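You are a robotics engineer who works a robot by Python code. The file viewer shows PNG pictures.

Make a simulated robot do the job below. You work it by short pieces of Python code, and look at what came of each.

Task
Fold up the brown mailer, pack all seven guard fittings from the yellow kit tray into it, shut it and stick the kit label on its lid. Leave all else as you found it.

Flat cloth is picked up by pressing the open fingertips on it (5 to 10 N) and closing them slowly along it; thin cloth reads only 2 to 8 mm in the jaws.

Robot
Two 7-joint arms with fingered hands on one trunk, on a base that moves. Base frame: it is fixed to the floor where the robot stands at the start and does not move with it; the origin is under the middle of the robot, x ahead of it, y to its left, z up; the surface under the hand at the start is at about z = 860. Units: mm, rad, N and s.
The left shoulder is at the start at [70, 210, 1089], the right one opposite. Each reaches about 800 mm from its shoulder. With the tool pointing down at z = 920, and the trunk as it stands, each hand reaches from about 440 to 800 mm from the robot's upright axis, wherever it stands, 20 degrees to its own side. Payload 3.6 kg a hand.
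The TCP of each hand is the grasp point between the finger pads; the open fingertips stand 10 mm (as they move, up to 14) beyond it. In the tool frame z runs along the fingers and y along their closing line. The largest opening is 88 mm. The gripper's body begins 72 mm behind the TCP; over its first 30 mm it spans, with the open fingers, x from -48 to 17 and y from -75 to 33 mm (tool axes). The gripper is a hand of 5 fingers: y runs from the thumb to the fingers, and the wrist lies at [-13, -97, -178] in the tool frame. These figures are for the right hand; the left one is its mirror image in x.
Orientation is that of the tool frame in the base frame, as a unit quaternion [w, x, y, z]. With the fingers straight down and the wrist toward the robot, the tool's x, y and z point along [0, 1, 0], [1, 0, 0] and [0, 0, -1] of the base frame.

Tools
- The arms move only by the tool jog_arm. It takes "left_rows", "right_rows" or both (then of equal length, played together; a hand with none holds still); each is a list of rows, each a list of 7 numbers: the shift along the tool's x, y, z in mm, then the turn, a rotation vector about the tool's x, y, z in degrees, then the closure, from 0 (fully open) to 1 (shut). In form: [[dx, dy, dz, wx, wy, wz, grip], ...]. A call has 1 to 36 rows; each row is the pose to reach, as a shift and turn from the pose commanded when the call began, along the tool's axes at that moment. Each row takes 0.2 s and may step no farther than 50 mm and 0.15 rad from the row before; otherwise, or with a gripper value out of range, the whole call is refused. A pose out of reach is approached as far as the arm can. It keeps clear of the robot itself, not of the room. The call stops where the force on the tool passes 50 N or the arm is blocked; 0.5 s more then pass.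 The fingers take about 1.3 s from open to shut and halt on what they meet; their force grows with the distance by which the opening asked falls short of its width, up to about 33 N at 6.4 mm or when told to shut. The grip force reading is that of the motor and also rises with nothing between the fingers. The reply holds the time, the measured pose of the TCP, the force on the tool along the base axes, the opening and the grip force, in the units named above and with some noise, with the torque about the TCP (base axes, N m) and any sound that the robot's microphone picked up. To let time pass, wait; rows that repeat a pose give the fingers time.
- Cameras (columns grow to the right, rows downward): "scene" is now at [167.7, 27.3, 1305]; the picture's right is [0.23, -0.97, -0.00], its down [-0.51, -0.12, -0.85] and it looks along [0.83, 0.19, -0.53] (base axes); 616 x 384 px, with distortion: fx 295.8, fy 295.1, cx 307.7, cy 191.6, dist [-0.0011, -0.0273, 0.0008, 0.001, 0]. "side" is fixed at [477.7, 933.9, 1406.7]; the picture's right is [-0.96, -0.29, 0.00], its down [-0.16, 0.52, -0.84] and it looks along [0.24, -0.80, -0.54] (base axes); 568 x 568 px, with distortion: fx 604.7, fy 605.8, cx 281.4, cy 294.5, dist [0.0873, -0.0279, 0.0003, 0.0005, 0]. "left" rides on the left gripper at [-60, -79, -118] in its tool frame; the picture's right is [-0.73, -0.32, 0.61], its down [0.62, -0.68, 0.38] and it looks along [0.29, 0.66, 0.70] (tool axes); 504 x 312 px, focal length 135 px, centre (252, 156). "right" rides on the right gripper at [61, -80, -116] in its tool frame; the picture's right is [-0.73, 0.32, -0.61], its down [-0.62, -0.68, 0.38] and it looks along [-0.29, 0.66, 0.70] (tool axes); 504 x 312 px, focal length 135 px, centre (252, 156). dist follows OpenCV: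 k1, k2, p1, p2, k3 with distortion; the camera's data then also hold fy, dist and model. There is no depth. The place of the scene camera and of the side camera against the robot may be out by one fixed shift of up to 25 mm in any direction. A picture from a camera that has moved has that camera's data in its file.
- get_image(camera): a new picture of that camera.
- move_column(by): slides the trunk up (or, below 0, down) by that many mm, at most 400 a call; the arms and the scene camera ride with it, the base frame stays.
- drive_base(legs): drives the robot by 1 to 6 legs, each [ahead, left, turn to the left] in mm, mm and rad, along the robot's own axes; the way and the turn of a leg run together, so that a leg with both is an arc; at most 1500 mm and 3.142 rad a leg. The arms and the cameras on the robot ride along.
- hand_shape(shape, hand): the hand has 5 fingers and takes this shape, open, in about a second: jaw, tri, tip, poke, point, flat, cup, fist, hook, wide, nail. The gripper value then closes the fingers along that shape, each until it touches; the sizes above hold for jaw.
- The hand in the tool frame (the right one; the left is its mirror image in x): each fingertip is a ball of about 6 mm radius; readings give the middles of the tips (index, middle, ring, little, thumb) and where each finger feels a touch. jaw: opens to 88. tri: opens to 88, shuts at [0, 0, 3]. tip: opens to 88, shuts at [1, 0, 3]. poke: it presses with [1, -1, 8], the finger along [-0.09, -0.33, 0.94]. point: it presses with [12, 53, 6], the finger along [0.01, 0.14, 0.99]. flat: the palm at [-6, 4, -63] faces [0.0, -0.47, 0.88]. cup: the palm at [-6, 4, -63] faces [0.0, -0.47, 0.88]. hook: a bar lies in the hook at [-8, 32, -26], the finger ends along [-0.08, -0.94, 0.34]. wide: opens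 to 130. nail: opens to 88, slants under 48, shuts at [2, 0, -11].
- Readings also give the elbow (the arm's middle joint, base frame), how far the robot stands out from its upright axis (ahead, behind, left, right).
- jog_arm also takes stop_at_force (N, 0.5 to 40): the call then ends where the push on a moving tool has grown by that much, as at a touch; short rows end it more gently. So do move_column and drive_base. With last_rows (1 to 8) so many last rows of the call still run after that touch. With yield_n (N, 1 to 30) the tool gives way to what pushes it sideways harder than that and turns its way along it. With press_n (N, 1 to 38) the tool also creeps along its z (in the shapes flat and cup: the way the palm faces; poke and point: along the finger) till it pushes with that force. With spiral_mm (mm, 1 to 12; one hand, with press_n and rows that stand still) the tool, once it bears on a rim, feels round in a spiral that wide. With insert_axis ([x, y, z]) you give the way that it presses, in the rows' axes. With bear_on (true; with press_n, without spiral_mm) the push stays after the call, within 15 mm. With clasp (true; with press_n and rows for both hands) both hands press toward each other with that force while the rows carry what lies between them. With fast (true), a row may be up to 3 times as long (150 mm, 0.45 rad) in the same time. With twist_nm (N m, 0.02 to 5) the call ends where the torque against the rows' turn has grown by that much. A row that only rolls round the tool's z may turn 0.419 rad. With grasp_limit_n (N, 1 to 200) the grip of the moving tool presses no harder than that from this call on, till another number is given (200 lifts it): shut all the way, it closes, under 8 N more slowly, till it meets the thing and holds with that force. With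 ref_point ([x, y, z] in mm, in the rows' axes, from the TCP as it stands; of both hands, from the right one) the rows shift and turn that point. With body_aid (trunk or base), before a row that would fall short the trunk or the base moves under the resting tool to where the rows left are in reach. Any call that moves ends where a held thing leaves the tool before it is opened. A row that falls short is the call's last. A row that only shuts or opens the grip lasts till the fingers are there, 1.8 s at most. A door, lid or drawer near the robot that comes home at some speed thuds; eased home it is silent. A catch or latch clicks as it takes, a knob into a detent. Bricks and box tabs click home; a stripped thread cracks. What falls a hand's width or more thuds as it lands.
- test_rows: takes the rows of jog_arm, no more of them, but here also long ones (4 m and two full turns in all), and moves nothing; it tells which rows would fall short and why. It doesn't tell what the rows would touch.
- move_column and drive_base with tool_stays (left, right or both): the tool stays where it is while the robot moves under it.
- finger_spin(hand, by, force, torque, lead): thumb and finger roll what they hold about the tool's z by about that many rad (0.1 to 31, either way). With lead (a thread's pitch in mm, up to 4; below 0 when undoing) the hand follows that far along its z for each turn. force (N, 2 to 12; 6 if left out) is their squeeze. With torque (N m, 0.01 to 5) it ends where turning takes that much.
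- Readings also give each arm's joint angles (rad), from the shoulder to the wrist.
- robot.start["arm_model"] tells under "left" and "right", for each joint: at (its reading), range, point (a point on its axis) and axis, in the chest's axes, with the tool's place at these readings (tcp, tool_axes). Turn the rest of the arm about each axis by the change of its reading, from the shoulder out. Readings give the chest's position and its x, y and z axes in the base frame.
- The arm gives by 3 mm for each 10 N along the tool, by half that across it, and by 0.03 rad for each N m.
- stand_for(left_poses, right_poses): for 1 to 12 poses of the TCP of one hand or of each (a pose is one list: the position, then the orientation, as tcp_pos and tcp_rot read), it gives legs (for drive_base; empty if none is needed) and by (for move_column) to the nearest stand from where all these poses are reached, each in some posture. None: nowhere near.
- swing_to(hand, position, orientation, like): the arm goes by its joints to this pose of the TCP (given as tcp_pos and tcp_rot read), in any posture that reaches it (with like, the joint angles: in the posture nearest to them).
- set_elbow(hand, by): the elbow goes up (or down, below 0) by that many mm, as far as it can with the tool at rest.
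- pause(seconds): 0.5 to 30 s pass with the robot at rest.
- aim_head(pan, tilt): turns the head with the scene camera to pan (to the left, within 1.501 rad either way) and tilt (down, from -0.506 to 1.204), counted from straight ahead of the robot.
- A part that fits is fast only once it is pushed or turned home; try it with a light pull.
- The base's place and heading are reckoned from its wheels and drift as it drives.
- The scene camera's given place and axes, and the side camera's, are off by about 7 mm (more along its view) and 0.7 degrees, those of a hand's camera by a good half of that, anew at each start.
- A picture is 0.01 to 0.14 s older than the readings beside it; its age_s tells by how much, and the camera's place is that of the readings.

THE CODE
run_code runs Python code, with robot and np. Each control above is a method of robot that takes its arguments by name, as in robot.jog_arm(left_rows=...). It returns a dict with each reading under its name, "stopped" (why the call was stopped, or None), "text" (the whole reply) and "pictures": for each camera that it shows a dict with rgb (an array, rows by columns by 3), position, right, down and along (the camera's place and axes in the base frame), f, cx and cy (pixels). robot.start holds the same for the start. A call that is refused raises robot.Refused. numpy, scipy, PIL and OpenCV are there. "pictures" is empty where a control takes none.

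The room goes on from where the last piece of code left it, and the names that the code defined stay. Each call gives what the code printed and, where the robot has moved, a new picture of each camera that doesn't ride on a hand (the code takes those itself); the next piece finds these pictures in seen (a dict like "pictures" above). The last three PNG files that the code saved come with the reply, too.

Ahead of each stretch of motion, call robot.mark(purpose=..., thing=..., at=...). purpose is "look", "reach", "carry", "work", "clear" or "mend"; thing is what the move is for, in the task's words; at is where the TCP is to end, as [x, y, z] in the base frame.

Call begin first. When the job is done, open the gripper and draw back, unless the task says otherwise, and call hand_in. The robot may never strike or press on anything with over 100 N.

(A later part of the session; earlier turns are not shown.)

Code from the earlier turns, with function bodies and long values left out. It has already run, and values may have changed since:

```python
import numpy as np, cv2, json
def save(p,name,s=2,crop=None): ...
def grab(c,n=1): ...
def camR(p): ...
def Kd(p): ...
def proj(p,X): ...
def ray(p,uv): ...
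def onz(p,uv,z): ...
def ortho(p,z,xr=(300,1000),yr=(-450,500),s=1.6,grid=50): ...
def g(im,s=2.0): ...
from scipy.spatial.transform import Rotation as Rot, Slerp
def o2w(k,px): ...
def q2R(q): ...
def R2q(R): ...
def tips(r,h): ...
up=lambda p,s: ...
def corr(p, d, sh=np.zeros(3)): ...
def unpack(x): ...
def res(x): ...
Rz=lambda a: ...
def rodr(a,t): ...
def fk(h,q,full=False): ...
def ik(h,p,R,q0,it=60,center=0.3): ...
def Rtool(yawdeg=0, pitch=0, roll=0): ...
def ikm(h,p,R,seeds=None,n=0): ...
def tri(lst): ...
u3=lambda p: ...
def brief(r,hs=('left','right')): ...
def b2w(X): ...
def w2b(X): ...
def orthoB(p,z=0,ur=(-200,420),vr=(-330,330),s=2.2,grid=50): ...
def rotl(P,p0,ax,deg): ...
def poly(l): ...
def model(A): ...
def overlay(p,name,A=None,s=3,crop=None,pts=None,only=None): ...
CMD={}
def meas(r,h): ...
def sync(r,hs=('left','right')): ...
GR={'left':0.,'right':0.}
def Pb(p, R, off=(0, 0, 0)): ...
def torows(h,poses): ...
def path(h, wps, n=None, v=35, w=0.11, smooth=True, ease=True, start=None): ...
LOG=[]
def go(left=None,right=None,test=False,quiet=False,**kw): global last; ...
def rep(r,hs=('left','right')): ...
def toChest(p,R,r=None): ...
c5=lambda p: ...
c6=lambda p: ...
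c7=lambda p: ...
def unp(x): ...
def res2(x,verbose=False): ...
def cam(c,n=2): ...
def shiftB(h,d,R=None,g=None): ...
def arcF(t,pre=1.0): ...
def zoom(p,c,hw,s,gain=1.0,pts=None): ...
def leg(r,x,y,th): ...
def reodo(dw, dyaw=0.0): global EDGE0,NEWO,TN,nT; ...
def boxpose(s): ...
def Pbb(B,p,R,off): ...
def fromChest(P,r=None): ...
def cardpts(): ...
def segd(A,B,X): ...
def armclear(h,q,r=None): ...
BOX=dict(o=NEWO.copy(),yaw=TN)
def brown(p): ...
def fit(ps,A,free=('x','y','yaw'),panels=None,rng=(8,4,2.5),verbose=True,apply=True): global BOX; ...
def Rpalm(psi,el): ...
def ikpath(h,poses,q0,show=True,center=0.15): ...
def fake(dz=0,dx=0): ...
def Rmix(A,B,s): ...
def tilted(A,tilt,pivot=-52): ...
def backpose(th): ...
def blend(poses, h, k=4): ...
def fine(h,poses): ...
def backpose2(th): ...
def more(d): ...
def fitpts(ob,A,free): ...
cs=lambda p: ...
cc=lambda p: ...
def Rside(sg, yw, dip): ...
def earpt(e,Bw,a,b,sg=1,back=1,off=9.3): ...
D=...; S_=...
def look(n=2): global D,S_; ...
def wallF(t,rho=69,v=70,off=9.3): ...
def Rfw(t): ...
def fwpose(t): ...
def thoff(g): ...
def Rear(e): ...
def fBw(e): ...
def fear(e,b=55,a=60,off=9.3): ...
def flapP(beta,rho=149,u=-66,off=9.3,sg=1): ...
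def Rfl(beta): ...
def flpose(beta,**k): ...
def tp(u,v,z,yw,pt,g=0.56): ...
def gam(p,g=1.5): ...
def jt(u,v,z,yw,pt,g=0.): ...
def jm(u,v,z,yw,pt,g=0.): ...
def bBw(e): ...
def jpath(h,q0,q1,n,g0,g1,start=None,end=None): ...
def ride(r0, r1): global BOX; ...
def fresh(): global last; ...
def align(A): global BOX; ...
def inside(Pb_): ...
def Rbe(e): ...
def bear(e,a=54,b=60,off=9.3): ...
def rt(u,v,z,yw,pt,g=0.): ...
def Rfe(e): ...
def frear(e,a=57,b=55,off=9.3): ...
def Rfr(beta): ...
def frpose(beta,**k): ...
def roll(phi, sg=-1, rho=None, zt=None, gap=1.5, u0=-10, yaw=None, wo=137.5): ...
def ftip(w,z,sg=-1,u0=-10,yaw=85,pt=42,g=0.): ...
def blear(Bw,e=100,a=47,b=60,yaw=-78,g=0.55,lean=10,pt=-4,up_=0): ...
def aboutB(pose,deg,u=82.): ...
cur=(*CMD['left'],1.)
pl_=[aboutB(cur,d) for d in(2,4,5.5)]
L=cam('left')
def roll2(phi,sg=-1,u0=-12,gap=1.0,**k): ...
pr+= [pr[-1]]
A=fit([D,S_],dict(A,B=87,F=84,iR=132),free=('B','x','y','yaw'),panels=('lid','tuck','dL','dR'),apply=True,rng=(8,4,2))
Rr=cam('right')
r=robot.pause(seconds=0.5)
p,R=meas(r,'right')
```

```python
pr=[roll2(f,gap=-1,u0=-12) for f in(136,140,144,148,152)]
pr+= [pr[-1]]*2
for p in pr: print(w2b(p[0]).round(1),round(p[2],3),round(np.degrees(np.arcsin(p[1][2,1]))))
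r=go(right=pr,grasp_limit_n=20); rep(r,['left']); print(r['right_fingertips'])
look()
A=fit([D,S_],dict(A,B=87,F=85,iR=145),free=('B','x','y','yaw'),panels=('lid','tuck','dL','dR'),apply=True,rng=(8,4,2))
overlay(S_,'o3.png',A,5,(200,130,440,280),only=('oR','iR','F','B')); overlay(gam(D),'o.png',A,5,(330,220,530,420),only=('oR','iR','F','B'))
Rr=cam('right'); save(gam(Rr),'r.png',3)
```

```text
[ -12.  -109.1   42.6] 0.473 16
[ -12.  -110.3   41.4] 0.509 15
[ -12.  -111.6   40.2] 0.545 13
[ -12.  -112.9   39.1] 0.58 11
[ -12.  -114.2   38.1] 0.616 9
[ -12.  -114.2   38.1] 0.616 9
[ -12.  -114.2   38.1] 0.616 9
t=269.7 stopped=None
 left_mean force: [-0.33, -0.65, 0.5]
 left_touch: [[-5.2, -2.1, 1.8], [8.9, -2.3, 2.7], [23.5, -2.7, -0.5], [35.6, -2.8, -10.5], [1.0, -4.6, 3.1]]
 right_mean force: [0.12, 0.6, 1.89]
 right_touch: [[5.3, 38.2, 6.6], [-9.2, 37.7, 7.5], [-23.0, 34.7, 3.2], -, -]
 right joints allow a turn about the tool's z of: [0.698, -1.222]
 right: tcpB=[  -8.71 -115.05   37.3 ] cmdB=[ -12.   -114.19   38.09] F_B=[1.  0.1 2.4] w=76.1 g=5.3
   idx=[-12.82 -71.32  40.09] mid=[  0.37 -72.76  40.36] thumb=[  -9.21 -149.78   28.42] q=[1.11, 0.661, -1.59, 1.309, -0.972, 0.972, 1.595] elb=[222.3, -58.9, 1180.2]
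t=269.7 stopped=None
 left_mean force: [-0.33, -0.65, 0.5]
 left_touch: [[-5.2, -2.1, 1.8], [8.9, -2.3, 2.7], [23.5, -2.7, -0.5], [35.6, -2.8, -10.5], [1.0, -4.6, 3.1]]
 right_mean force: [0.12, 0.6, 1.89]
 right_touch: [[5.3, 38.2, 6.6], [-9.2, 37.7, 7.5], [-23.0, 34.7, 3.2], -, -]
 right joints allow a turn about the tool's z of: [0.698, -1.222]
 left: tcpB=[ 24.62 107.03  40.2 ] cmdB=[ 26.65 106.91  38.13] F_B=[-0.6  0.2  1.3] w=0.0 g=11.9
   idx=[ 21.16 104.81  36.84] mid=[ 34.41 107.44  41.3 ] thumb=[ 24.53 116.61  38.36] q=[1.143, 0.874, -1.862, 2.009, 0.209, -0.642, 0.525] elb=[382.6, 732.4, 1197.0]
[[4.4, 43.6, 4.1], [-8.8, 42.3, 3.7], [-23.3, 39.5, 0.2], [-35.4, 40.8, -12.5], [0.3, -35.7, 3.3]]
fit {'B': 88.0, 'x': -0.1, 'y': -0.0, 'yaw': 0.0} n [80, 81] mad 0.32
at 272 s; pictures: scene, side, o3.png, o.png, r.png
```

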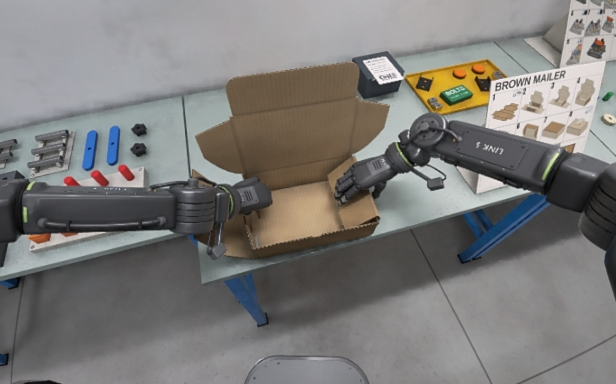

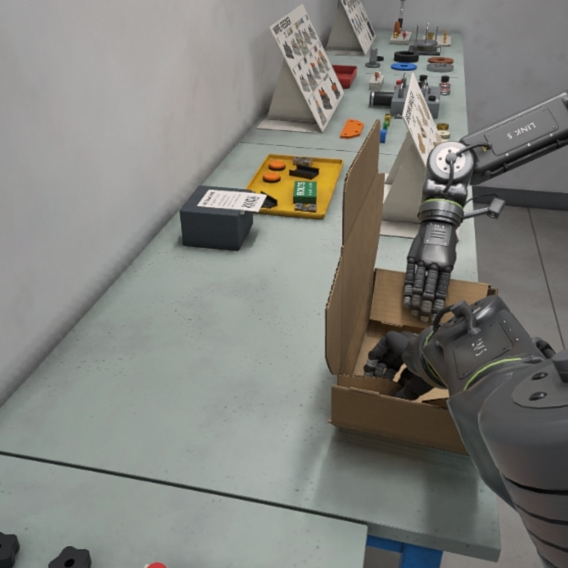

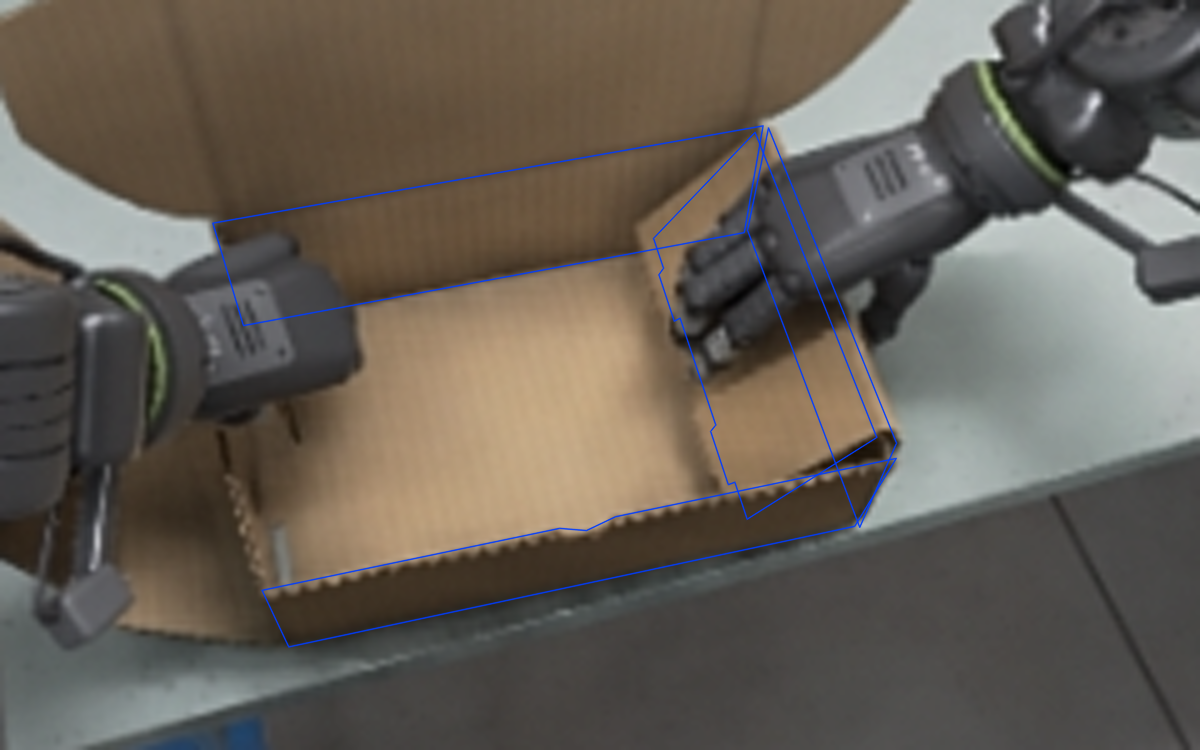

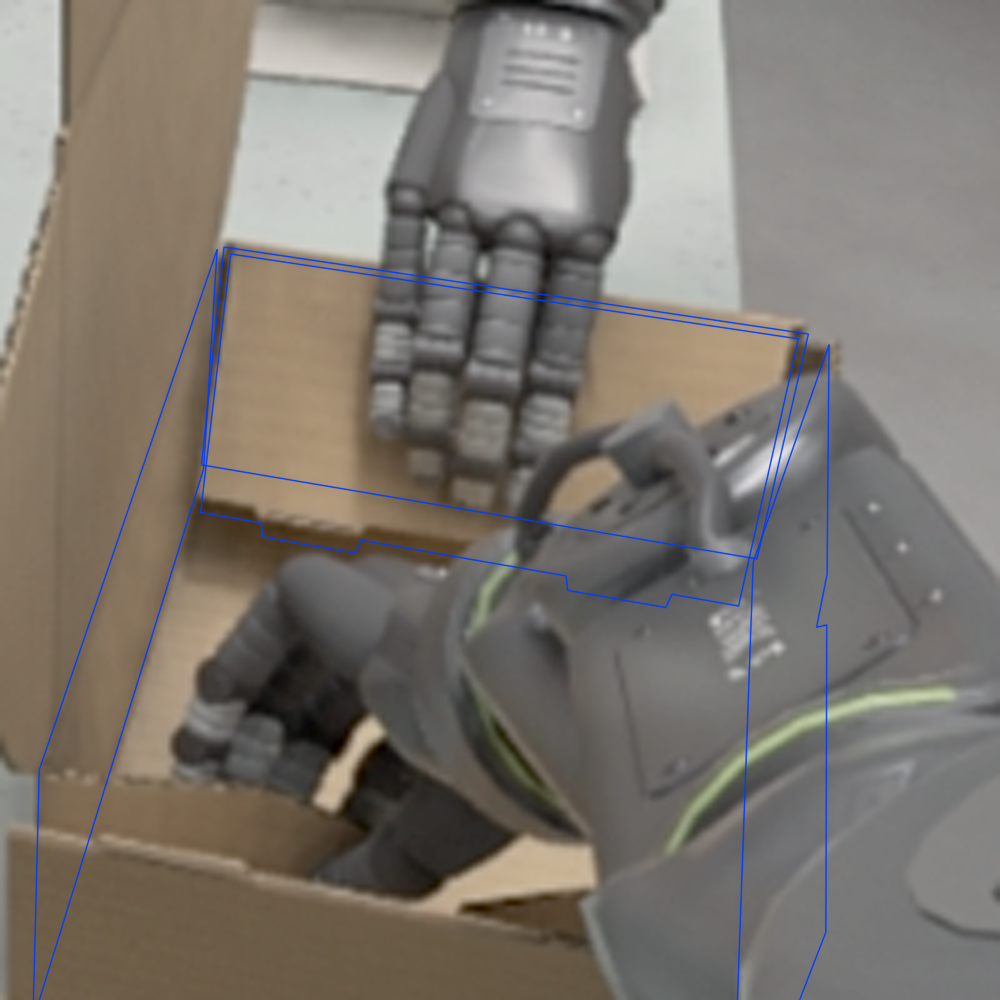

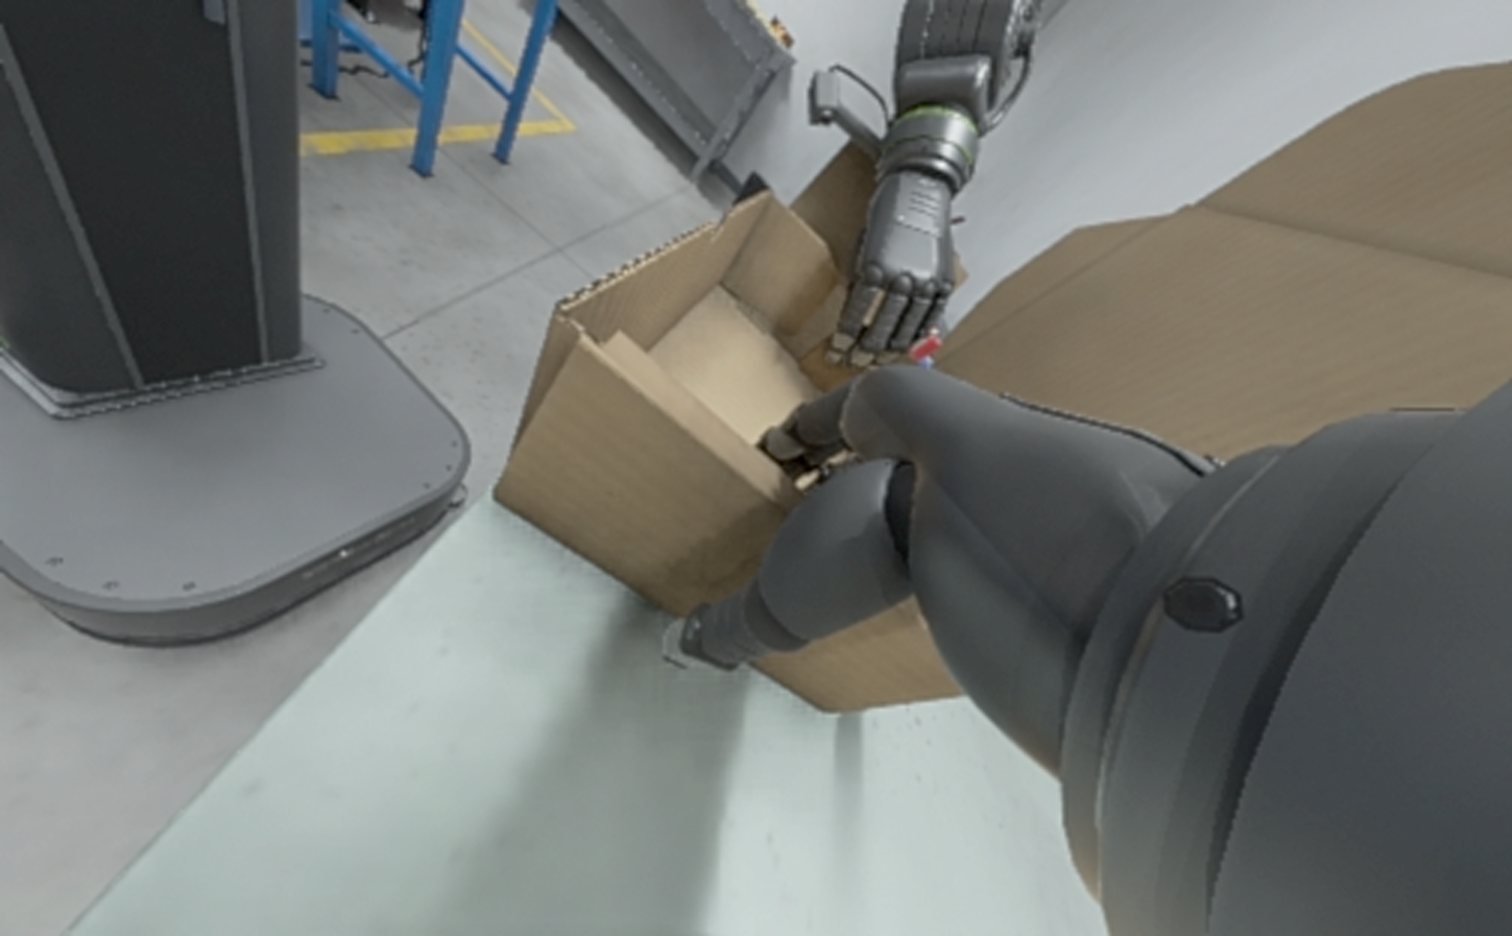

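```python
sync(r,['right']); GR['right']=0.14
def fpose(w,z,pt,g,y,u0=-9,sg=-1): return (*Pb([u0,sg*w,z],Rtool(-sg*90,pt),[0,y,3.]),g)
pa=[fpose(74,40,15,0.06,44),fpose(75,40,20,0.06,46),fpose(75,40,20,0.06,46)]
pb=[fpose(75,40,20,0.62,46)]
for p in pa+pb: print(w2b(p[0]).round(1),w2b(p[0]+p[1]@[0,-47,1]).round(1))
r=go(right=pa); print(r['right_fingertips'])
r=go(right=pb+pb); print(r['right_fingertips'])
```

```text
[  -9.  -117.3   31.5] [  -9.  -162.4   18.4]
[  -9.  -119.3   27.1] [  -9.  -163.1   10.1]
[  -9.  -119.3   27.1] [  -9.  -163.1   10.1]
[  -9.  -119.3   27.1] [  -9.  -163.1   10.1]
t=275.2 stopped=None
 left_touch: [[-5.4, -1.3, 1.6], [8.8, -1.6, 2.9], [22.8, -3.5, -0.5], [35.4, -2.5, -10.5], [1.3, -6.0, 3.0]]
 right_touch: [[4.8, 44.5, 5.0], [-8.6, 43.6, 4.8], -, -, -]
 right joints allow a turn about the tool's z of: [1.047, -0.524]
 right: tcpB=[  -8.43 -121.22   28.5 ] cmdB=[  -9.   -119.25   27.09] F_B=[ 0.7 -0.6  1.9] w=82.4 g=0.1
   idx=[-13.28 -74.92  43.06] mid=[  0.51 -74.2   41.79] thumb=[  -8.5  -165.23   10.54] q=[0.995, 0.627, -1.471, 1.124, -0.792, 1.11, 1.354] elb=[219.3, -46.0, 1152.4]
[[4.7, 48.5, 2.2], [-9.1, 48.7, 3.6], [-23.7, 47.4, -0.5], [-36.4, 47.0, -15.5], [0.2, -47.5, 1.8]]
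t=278.2 stopped=None
 left_mean force: [0.17, -0.07, 0.76]
 left_touch: [[-4.9, -1.3, 2.2], [8.6, -3.5, 2.2], [21.8, -4.4, 0.0], [35.7, -4.0, -11.0], [0.9, -5.2, 3.0]]
 right_mean force: [-0.39, 0.22, 0.37]
 right_touch: [[5.1, 22.4, 3.8], [-9.2, 21.6, 2.7], -, [-38.0, 20.0, -48.9], [0.2, -7.0, 3.1]]
 right joints allow a turn about the tool's z of: [1.047, -0.524]
 right: tcpB=[ -11.13 -119.82   29.  ] cmdB=[  -9.   -119.25   27.09] F_B=[-0.8  0.2 -0.2] w=31.8 g=3.5
   idx=[-16.13 -93.51  34.02] mid=[ -2.43 -93.33  35.  ] thumb=[ -12.06 -130.32   23.89] q=[0.998, 0.632, -1.477, 1.134, -0.799, 1.107, 1.36] elb=[221.0, -47.9, 1152.5]
[[4.8, 26.5, 4.1], [-8.9, 26.9, 3.2], [-22.9, 35.6, -0.1], [-34.8, 33.9, -11.1], [1.0, -11.6, 1.3]]
at 278 s; pictures: scene, side
```

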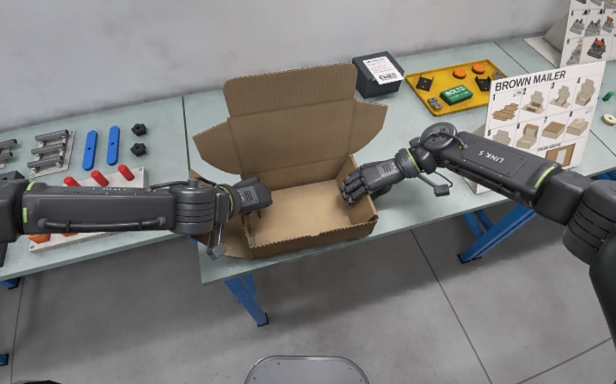

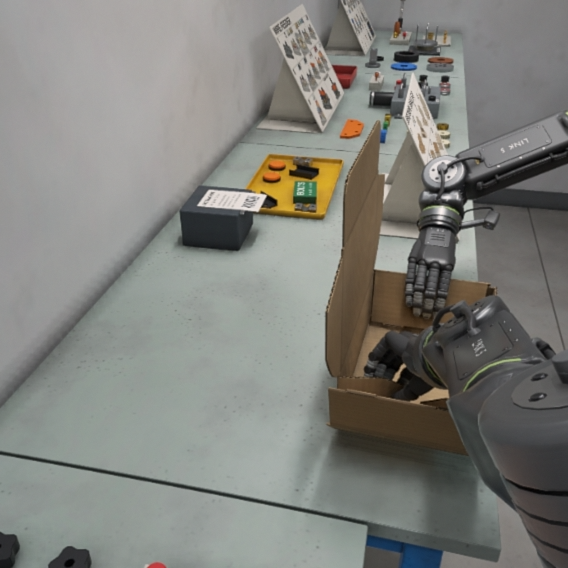

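```python
look()
A=fit([D,S_],dict(A,iR=163),free=('B','x','y','yaw'),panels=('lid','tuck','dL','dR','iL'),apply=True,rng=(10,6,3,2))
rep(r)
overlay(S_,'o3.png',A,5,(200,130,440,280),only=('oR','iR','F','B')); overlay(gam(D),'o.png',A,5,(330,220,530,420),only=('oR','iR','F','B'))
L=cam('left'); overlay(gam(L,1.8),'l.png',A,6,(150,0,400,170),only=('oR','iR'))
```

```text
fit {'B': 88.1, 'x': -0.3, 'y': 3.6, 'yaw': 0.5} n [86, 88] mad 0.34
t=278.2 stopped=None
 left_mean force: [0.17, -0.07, 0.76]
 left_touch: [[-4.9, -1.3, 2.2], [8.6, -3.5, 2.2], [21.8, -4.4, 0.0], [35.7, -4.0, -11.0], [0.9, -5.2, 3.0]]
 right_mean force: [-0.39, 0.22, 0.37]
 right_touch: [[5.1, 22.4, 3.8], [-9.2, 21.6, 2.7], -, [-38.0, 20.0, -48.9], [0.2, -7.0, 3.1]]
 right joints allow a turn about the tool's z of: [1.047, -0.524]
 left: tcpB=[ 26.12 103.43  40.  ] cmdB=[ 27.94 103.09  38.13] F_B=[-0.2  0.3  0.1] w=0.4 g=11.7
   idx=[ 22.64 101.23  36.64] mid=[ 35.91 103.77  41.1 ] thumb=[ 26.1  113.    38.15] q=[1.141, 0.876, -1.861, 2.009, 0.206, -0.642, 0.529] elb=[382.6, 732.4, 1197.0]
 right: tcpB=[ -12.01 -123.31   29.  ] cmdB=[  -9.88 -122.76   27.09] F_B=[-0.8   0.21 -0.2 ] w=31.8 g=3.5
   idx=[-16.77 -96.96  34.02] mid=[ -3.07 -96.91  35.  ] thumb=[ -13.03 -133.8    23.89] q=[0.998, 0.632, -1.477, 1.134, -0.799, 1.107, 1.36] elb=[221.0, -47.9, 1152.5]
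at 278 s; pictures: o3.png, o.png, l.png
```

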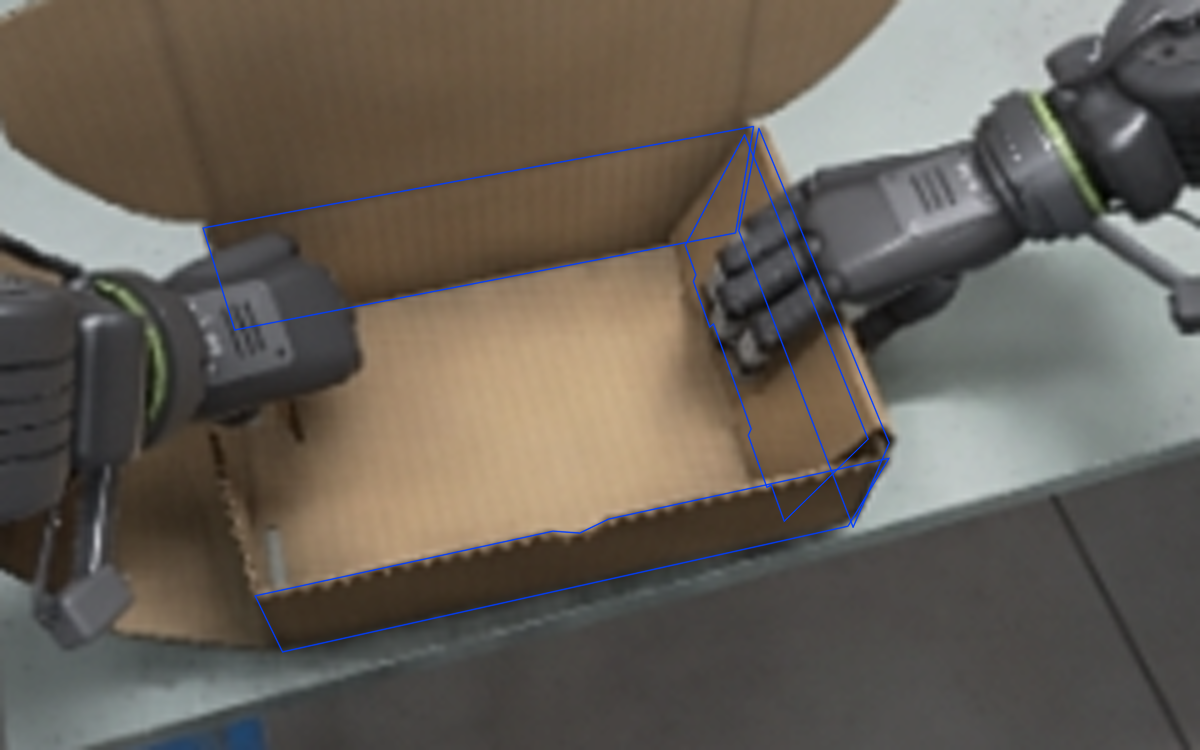

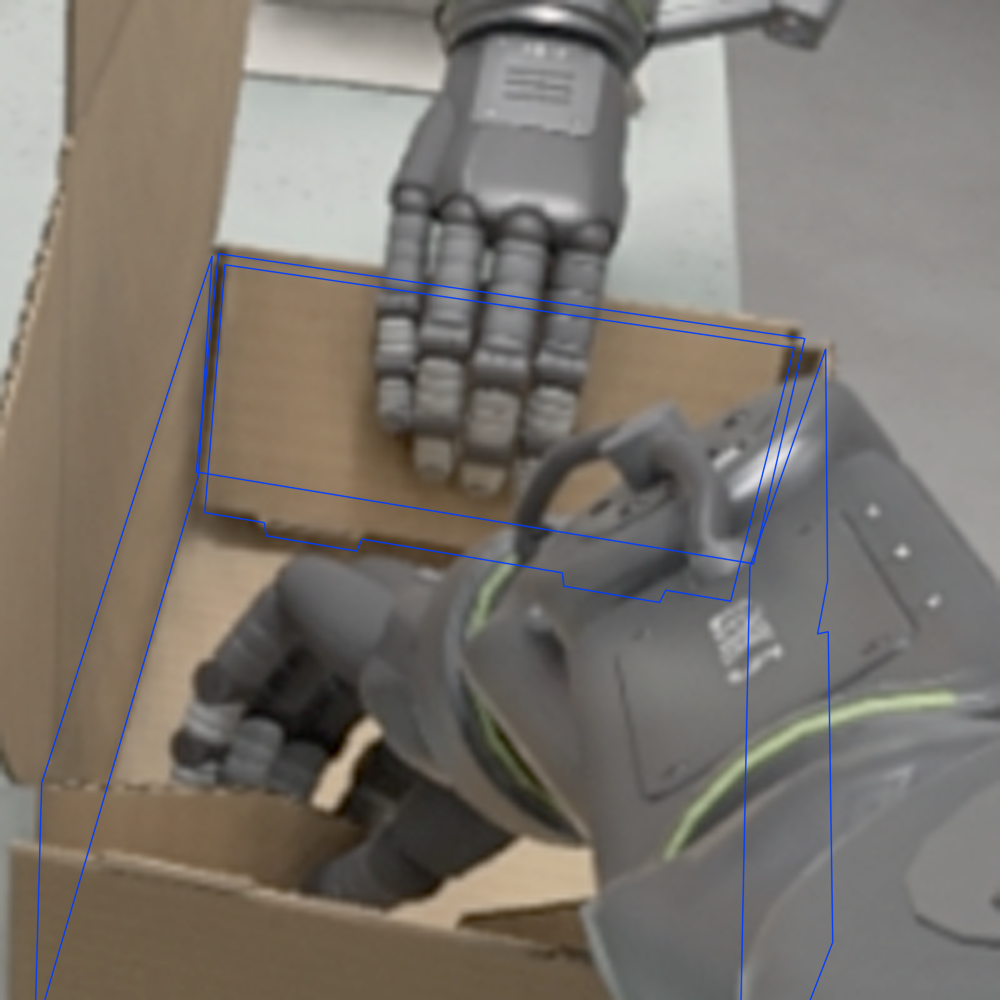

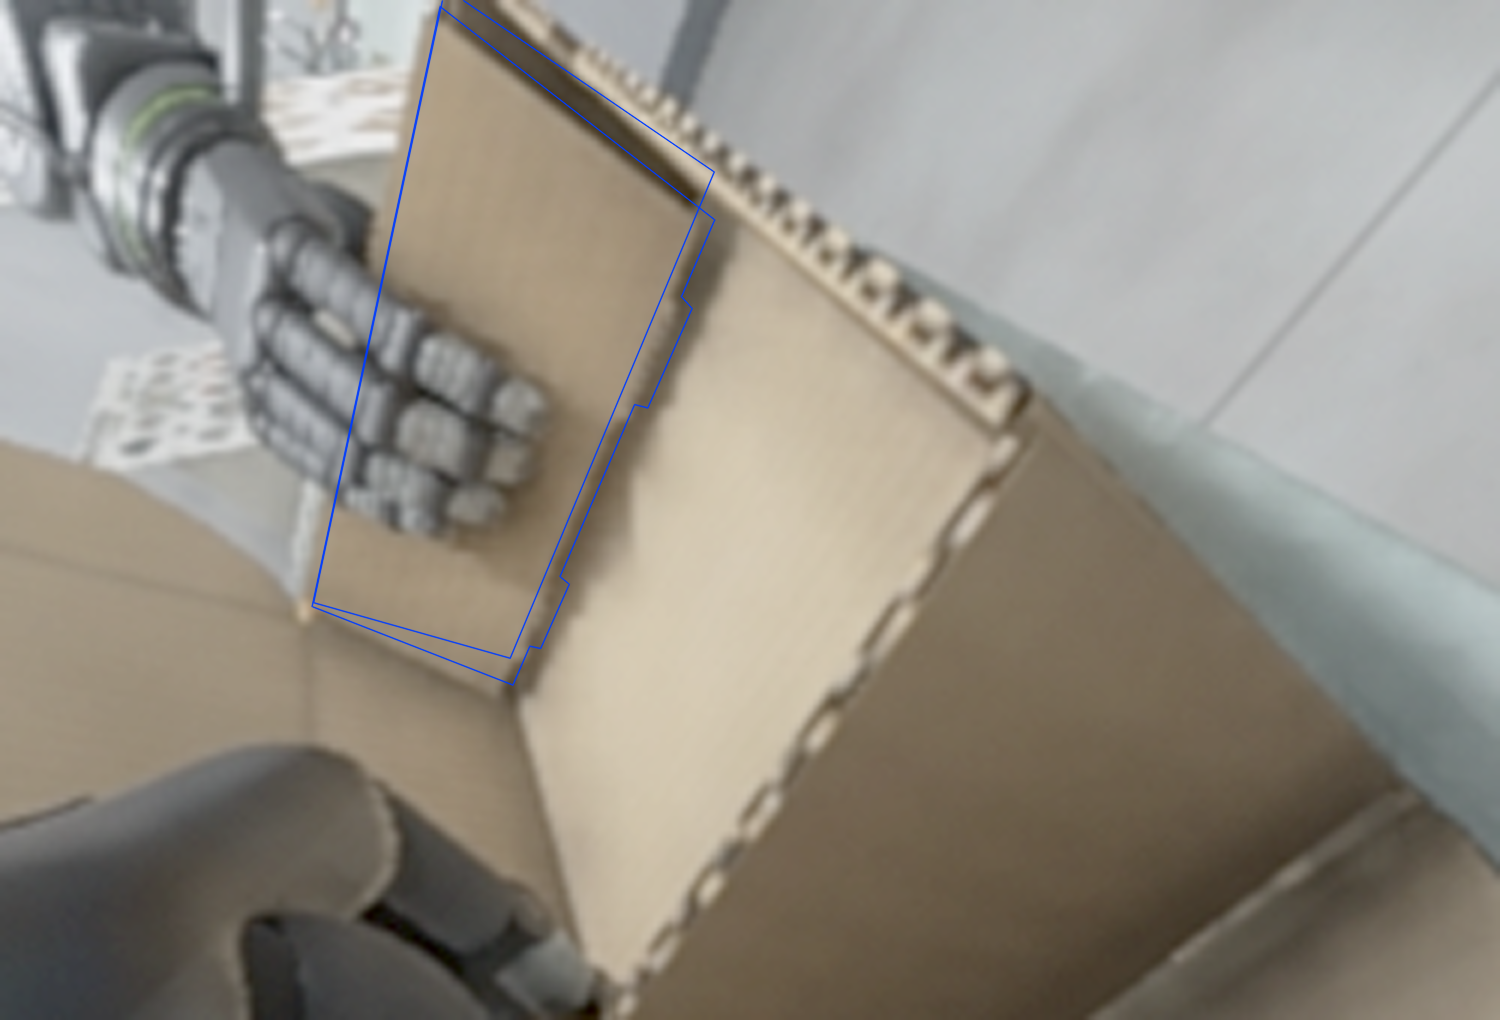

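```python
def tpose(w,z,pt,g,u0=-11,sg=-1): return (*Pb([u0,sg*w,z],Rtool(-sg*90,pt)),g)
pa=[tpose(123,28.5,15,0.62),tpose(123.5,28.5,10,0.62),tpose(124,28.5,6,0.62)]
pb=[tpose(124,28.5,6,1.0)]*2
robot.mark(purpose="work",thing="mailer right inner wall (tabs into the slots)",at=[float(x) for x in pb[-1][0]])
r=go(right=pa+pb,grasp_limit_n=200); print(r['right_fingertips'])
look()
A=fit([D,S_],dict(A,iR=178),free=('B','x','y','yaw'),panels=('lid','tuck','dL','dR','iL'),apply=True,rng=(10,6,3,2))
overlay(S_,'o3.png',A,5,(200,130,440,280),only=('oR','iR','F','B')); overlay(gam(D),'o.png',A,5,(330,220,530,420),only=('oR','iR','F','B'))
L=cam('left'); save(gam(L,1.8),'l.png',6,(150,0,400,170))
```

```text
t=281.4 stopped=None
 left_mean force: [1.65, 2.06, 1.06]
 left_touch: [[-5.6, 0.0, 2.5], [8.0, -3.1, 2.0], [20.7, -6.3, -0.7], -, [0.5, -5.5, 3.0]]
 right_mean force: [-1.24, -2.33, -0.18]
 right_touch: [[6.9, 13.4, 2.6], [-9.5, 12.7, 1.9], [-23.5, 12.8, -0.9], [-40.4, 18.5, -51.4], [1.0, 4.2, -0.9]]
 right joints allow a turn about the tool's z of: [0.698, -1.222]
 right: tcpB=[ -11.64 -125.51   29.5 ] cmdB=[ -11.  -124.    28.5] F_B=[-1.82 -2.38 -0.2 ] w=16.2 g=33.3
   idx=[ -17.4  -109.22   29.79] mid=[  -3.21 -108.2    30.03] thumb=[ -13.04 -125.11   30.35] q=[1.129, 0.649, -1.625, 1.302, -1.023, 0.979, 1.616] elb=[230.1, -55.8, 1179.7]
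[[5.6, 16.3, 1.3], [-8.6, 17.2, 1.1], [-23.4, 17.5, -1.2], [-35.3, 20.5, -9.5], [1.4, 0.5, -0.8]]
fit {'B': 88.0, 'x': -1.7, 'y': 9.5, 'yaw': -0.4} n [86, 87] mad 0.41
at 281 s; pictures: scene, side, o3.png, o.png, l.png
```

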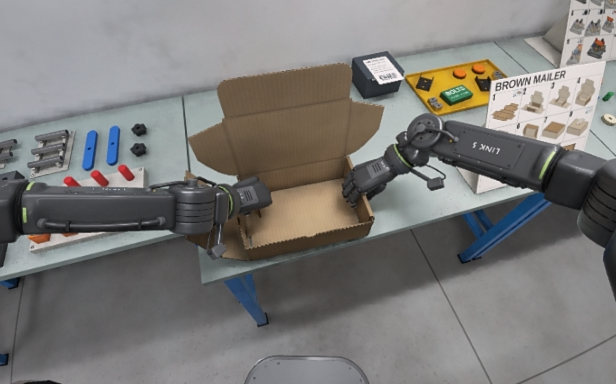

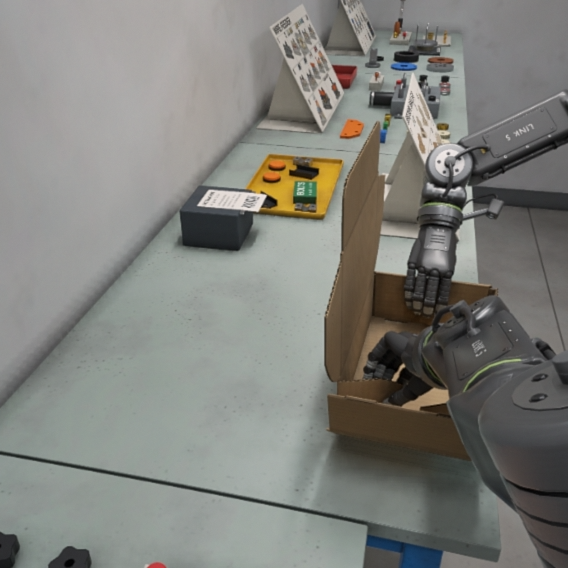

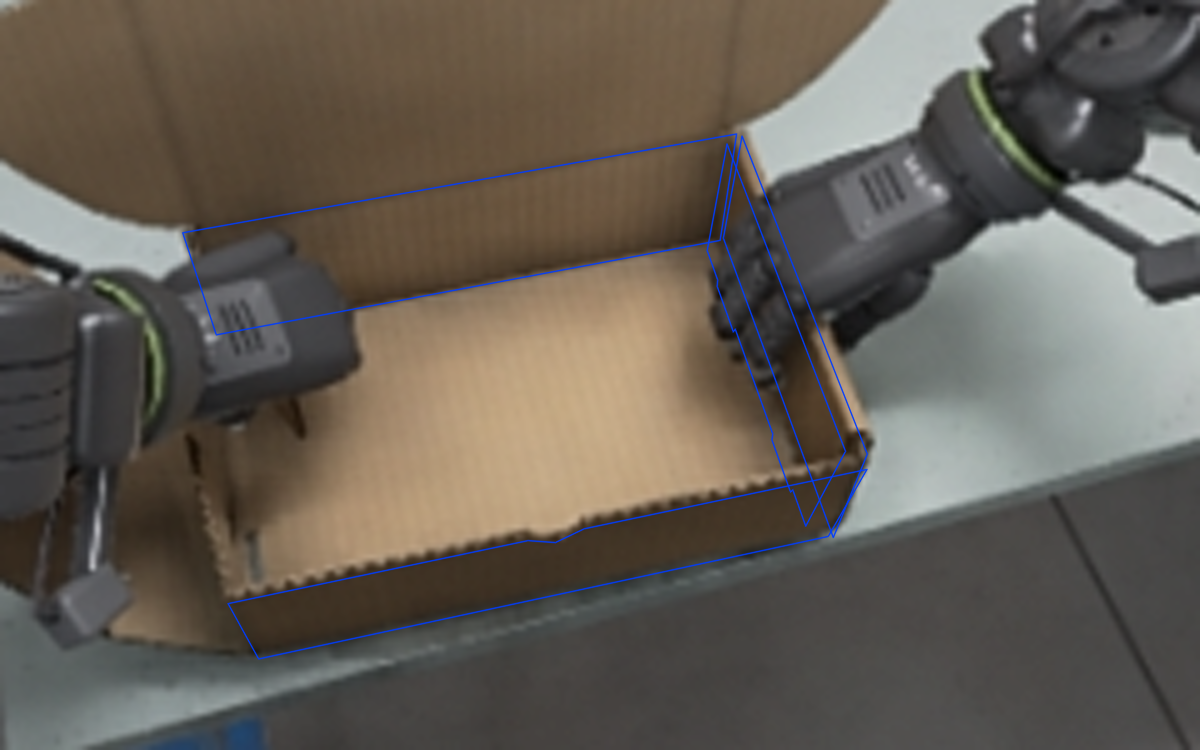

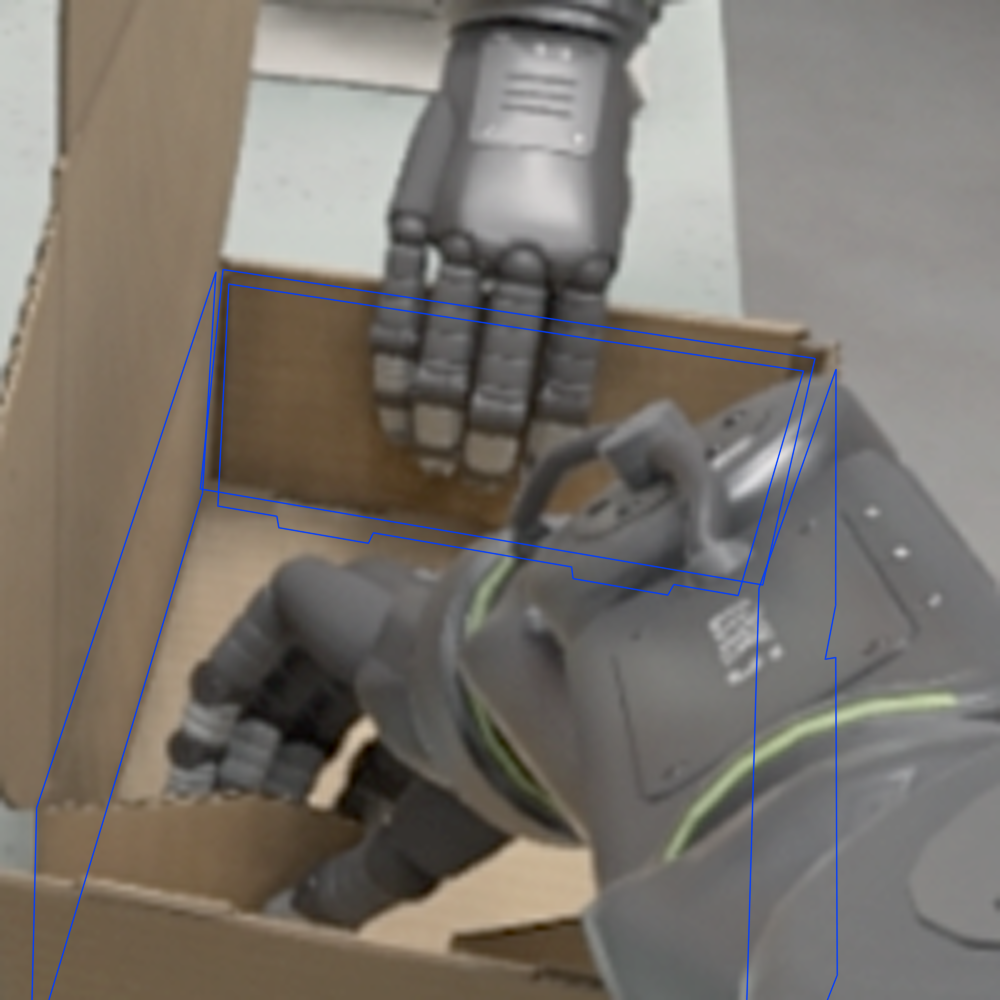

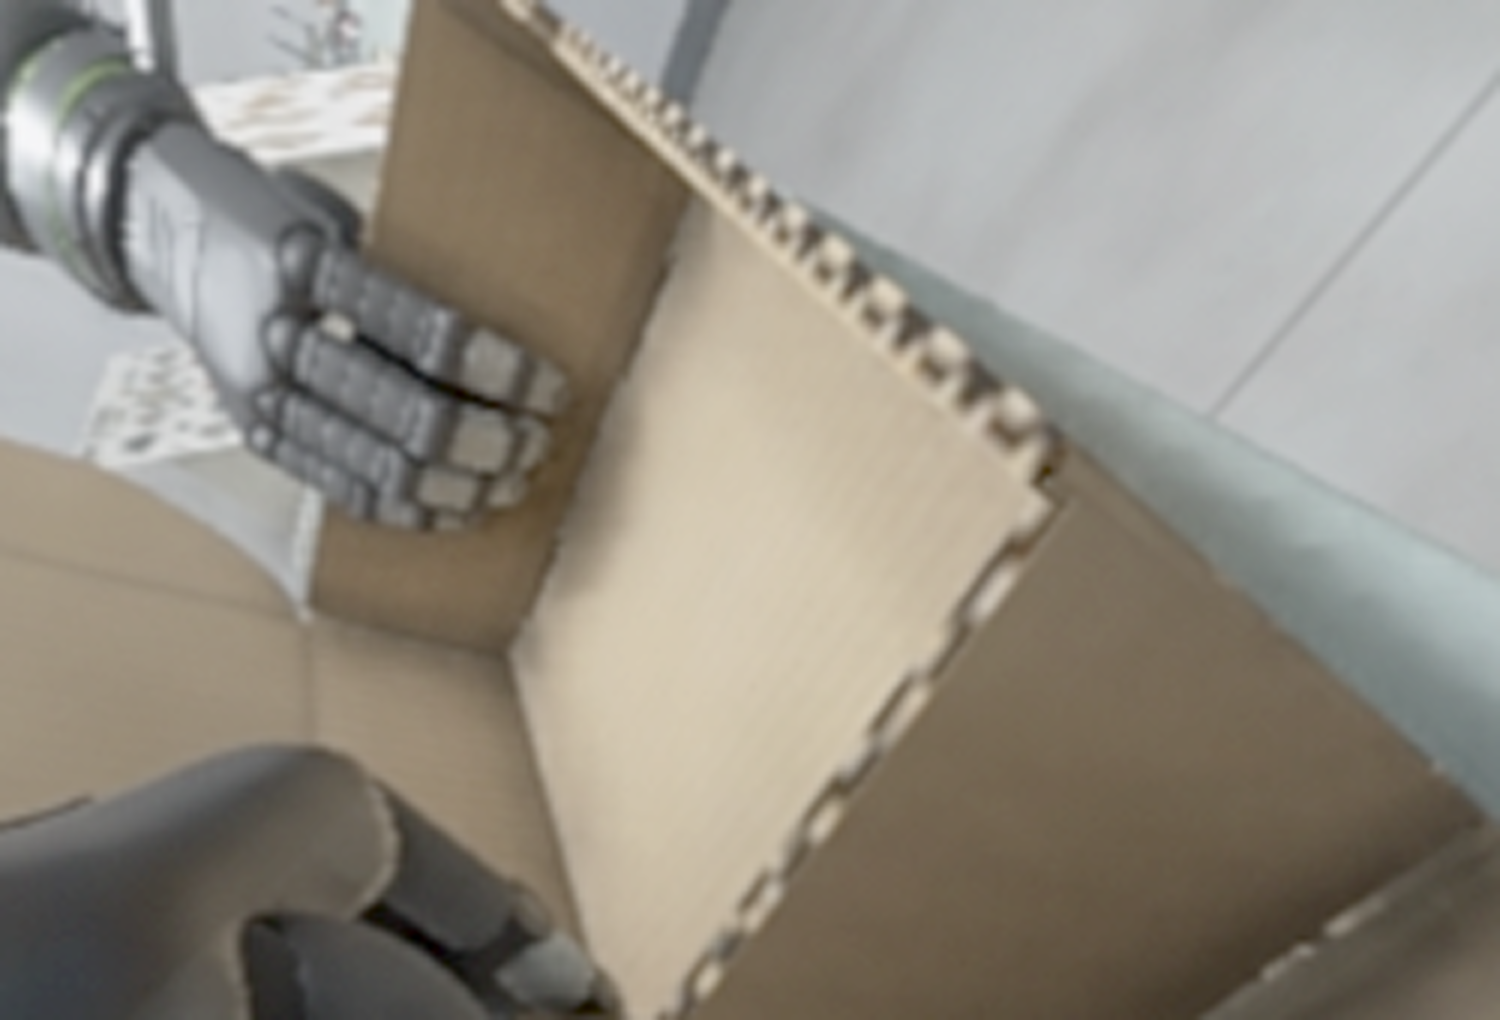

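```python
print([l for l in r['text'].split('\n') if 'sound' in l or 'click' in l])
sync(r,['left'])
pl,Rl=CMD['left']
p1=[(pl,Rl,0.6)]+path('left',[(*Pb([0,128,112],Rot.from_rotvec([0,-0.25,0]).as_matrix()@Rtool(-78,4)),0.5)],start=(pl,Rl,0.6),v=25)
robot.mark(purpose="clear",thing="mailer back-left ear",at=[float(x) for x in p1[-1][0]])
r=go(left=p1,grasp_limit_n=200)
robot.mark(purpose="work",thing="mailer right inner wall (tabs into the slots)",at=[float(x) for x in CMD['right'][0]])
r=robot.jog_arm(right_rows=[[0,0,0,0,0,0,1.]]*6,press_n=25); last=r; LOG.append(r); sync(r,['right']); rep(r,['right'])
look()
A=fit([D,S_],dict(A,iR=178),free=('B','x','y','yaw'),panels=('lid','tuck','dL','dR','iL'),apply=True,rng=(10,6,3,2))
overlay(S_,'o3.png',A,5,(200,130,440,280),only=('oR','iR','F','B')); overlay(gam(D),'o.png',A,5,(330,220,530,420),only=('oR','iR','F','B'))
L=cam('left'); save(gam(L,1.8),'l.png',5,(150,0,450,200))
```

```text
[]
t=284.6 stopped=None
 right_touch: [[4.7, 14.9, 2.1], [-7.8, 13.5, 2.3], [-22.8, 11.8, -1.4], -, [0.6, 4.7, 0.0]]
 left joints allow a turn about the tool's z of: [0.349, -1.047]
 left: tcpB=[  1.12 129.3  111.8 ] cmdB=[ -0. 128. 112.] F_B=[-0.5 -0.2 -0.6] w=43.4 g=0.1
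   idx=[  1.83 100.68 112.  ] mid=[ 15.85 103.84 114.31] thumb=[ -3.2  157.9  105.95] q=[1.407, 1.115, -1.967, 2.203, 0.654, -0.464, 0.344] elb=[356.8, 784.2, 1258.6]
t=285.9 stopped=None
 left_mean force: [0.11, -0.06, -0.21]
 right_mean force: [-1.74, -2.89, 13.52]
 right_touch: [[7.3, 14.7, 2.2], [-8.0, 13.1, 0.3], [-21.6, 11.9, -0.2], [-39.8, 16.0, -53.8], [2.6, 5.9, -1.6]]
 right joints allow a turn about the tool's z of: [0.698, -1.222]
 right: tcpB=[  -8.86 -134.57   22.8 ] cmdB=[  -8.43 -133.48   15.44] F_B=[-2.71 -4.69 24.4 ] w=15.5 g=32.7
   idx=[ -14.99 -116.55   21.77] mid=[  -0.49 -117.24   23.58] thumb=[ -11.7  -131.92   23.97] q=[1.107, 0.632, -1.613, 1.264, -1.011, 0.976, 1.583] elb=[234.2, -55.7, 1177.1]
fit {'B': 89.3, 'x': 13.1, 'y': -0.8, 'yaw': -5.8} n [70, 79] mad 0.35
at 286 s; pictures: scene, side, o3.png, o.png, l.png
```

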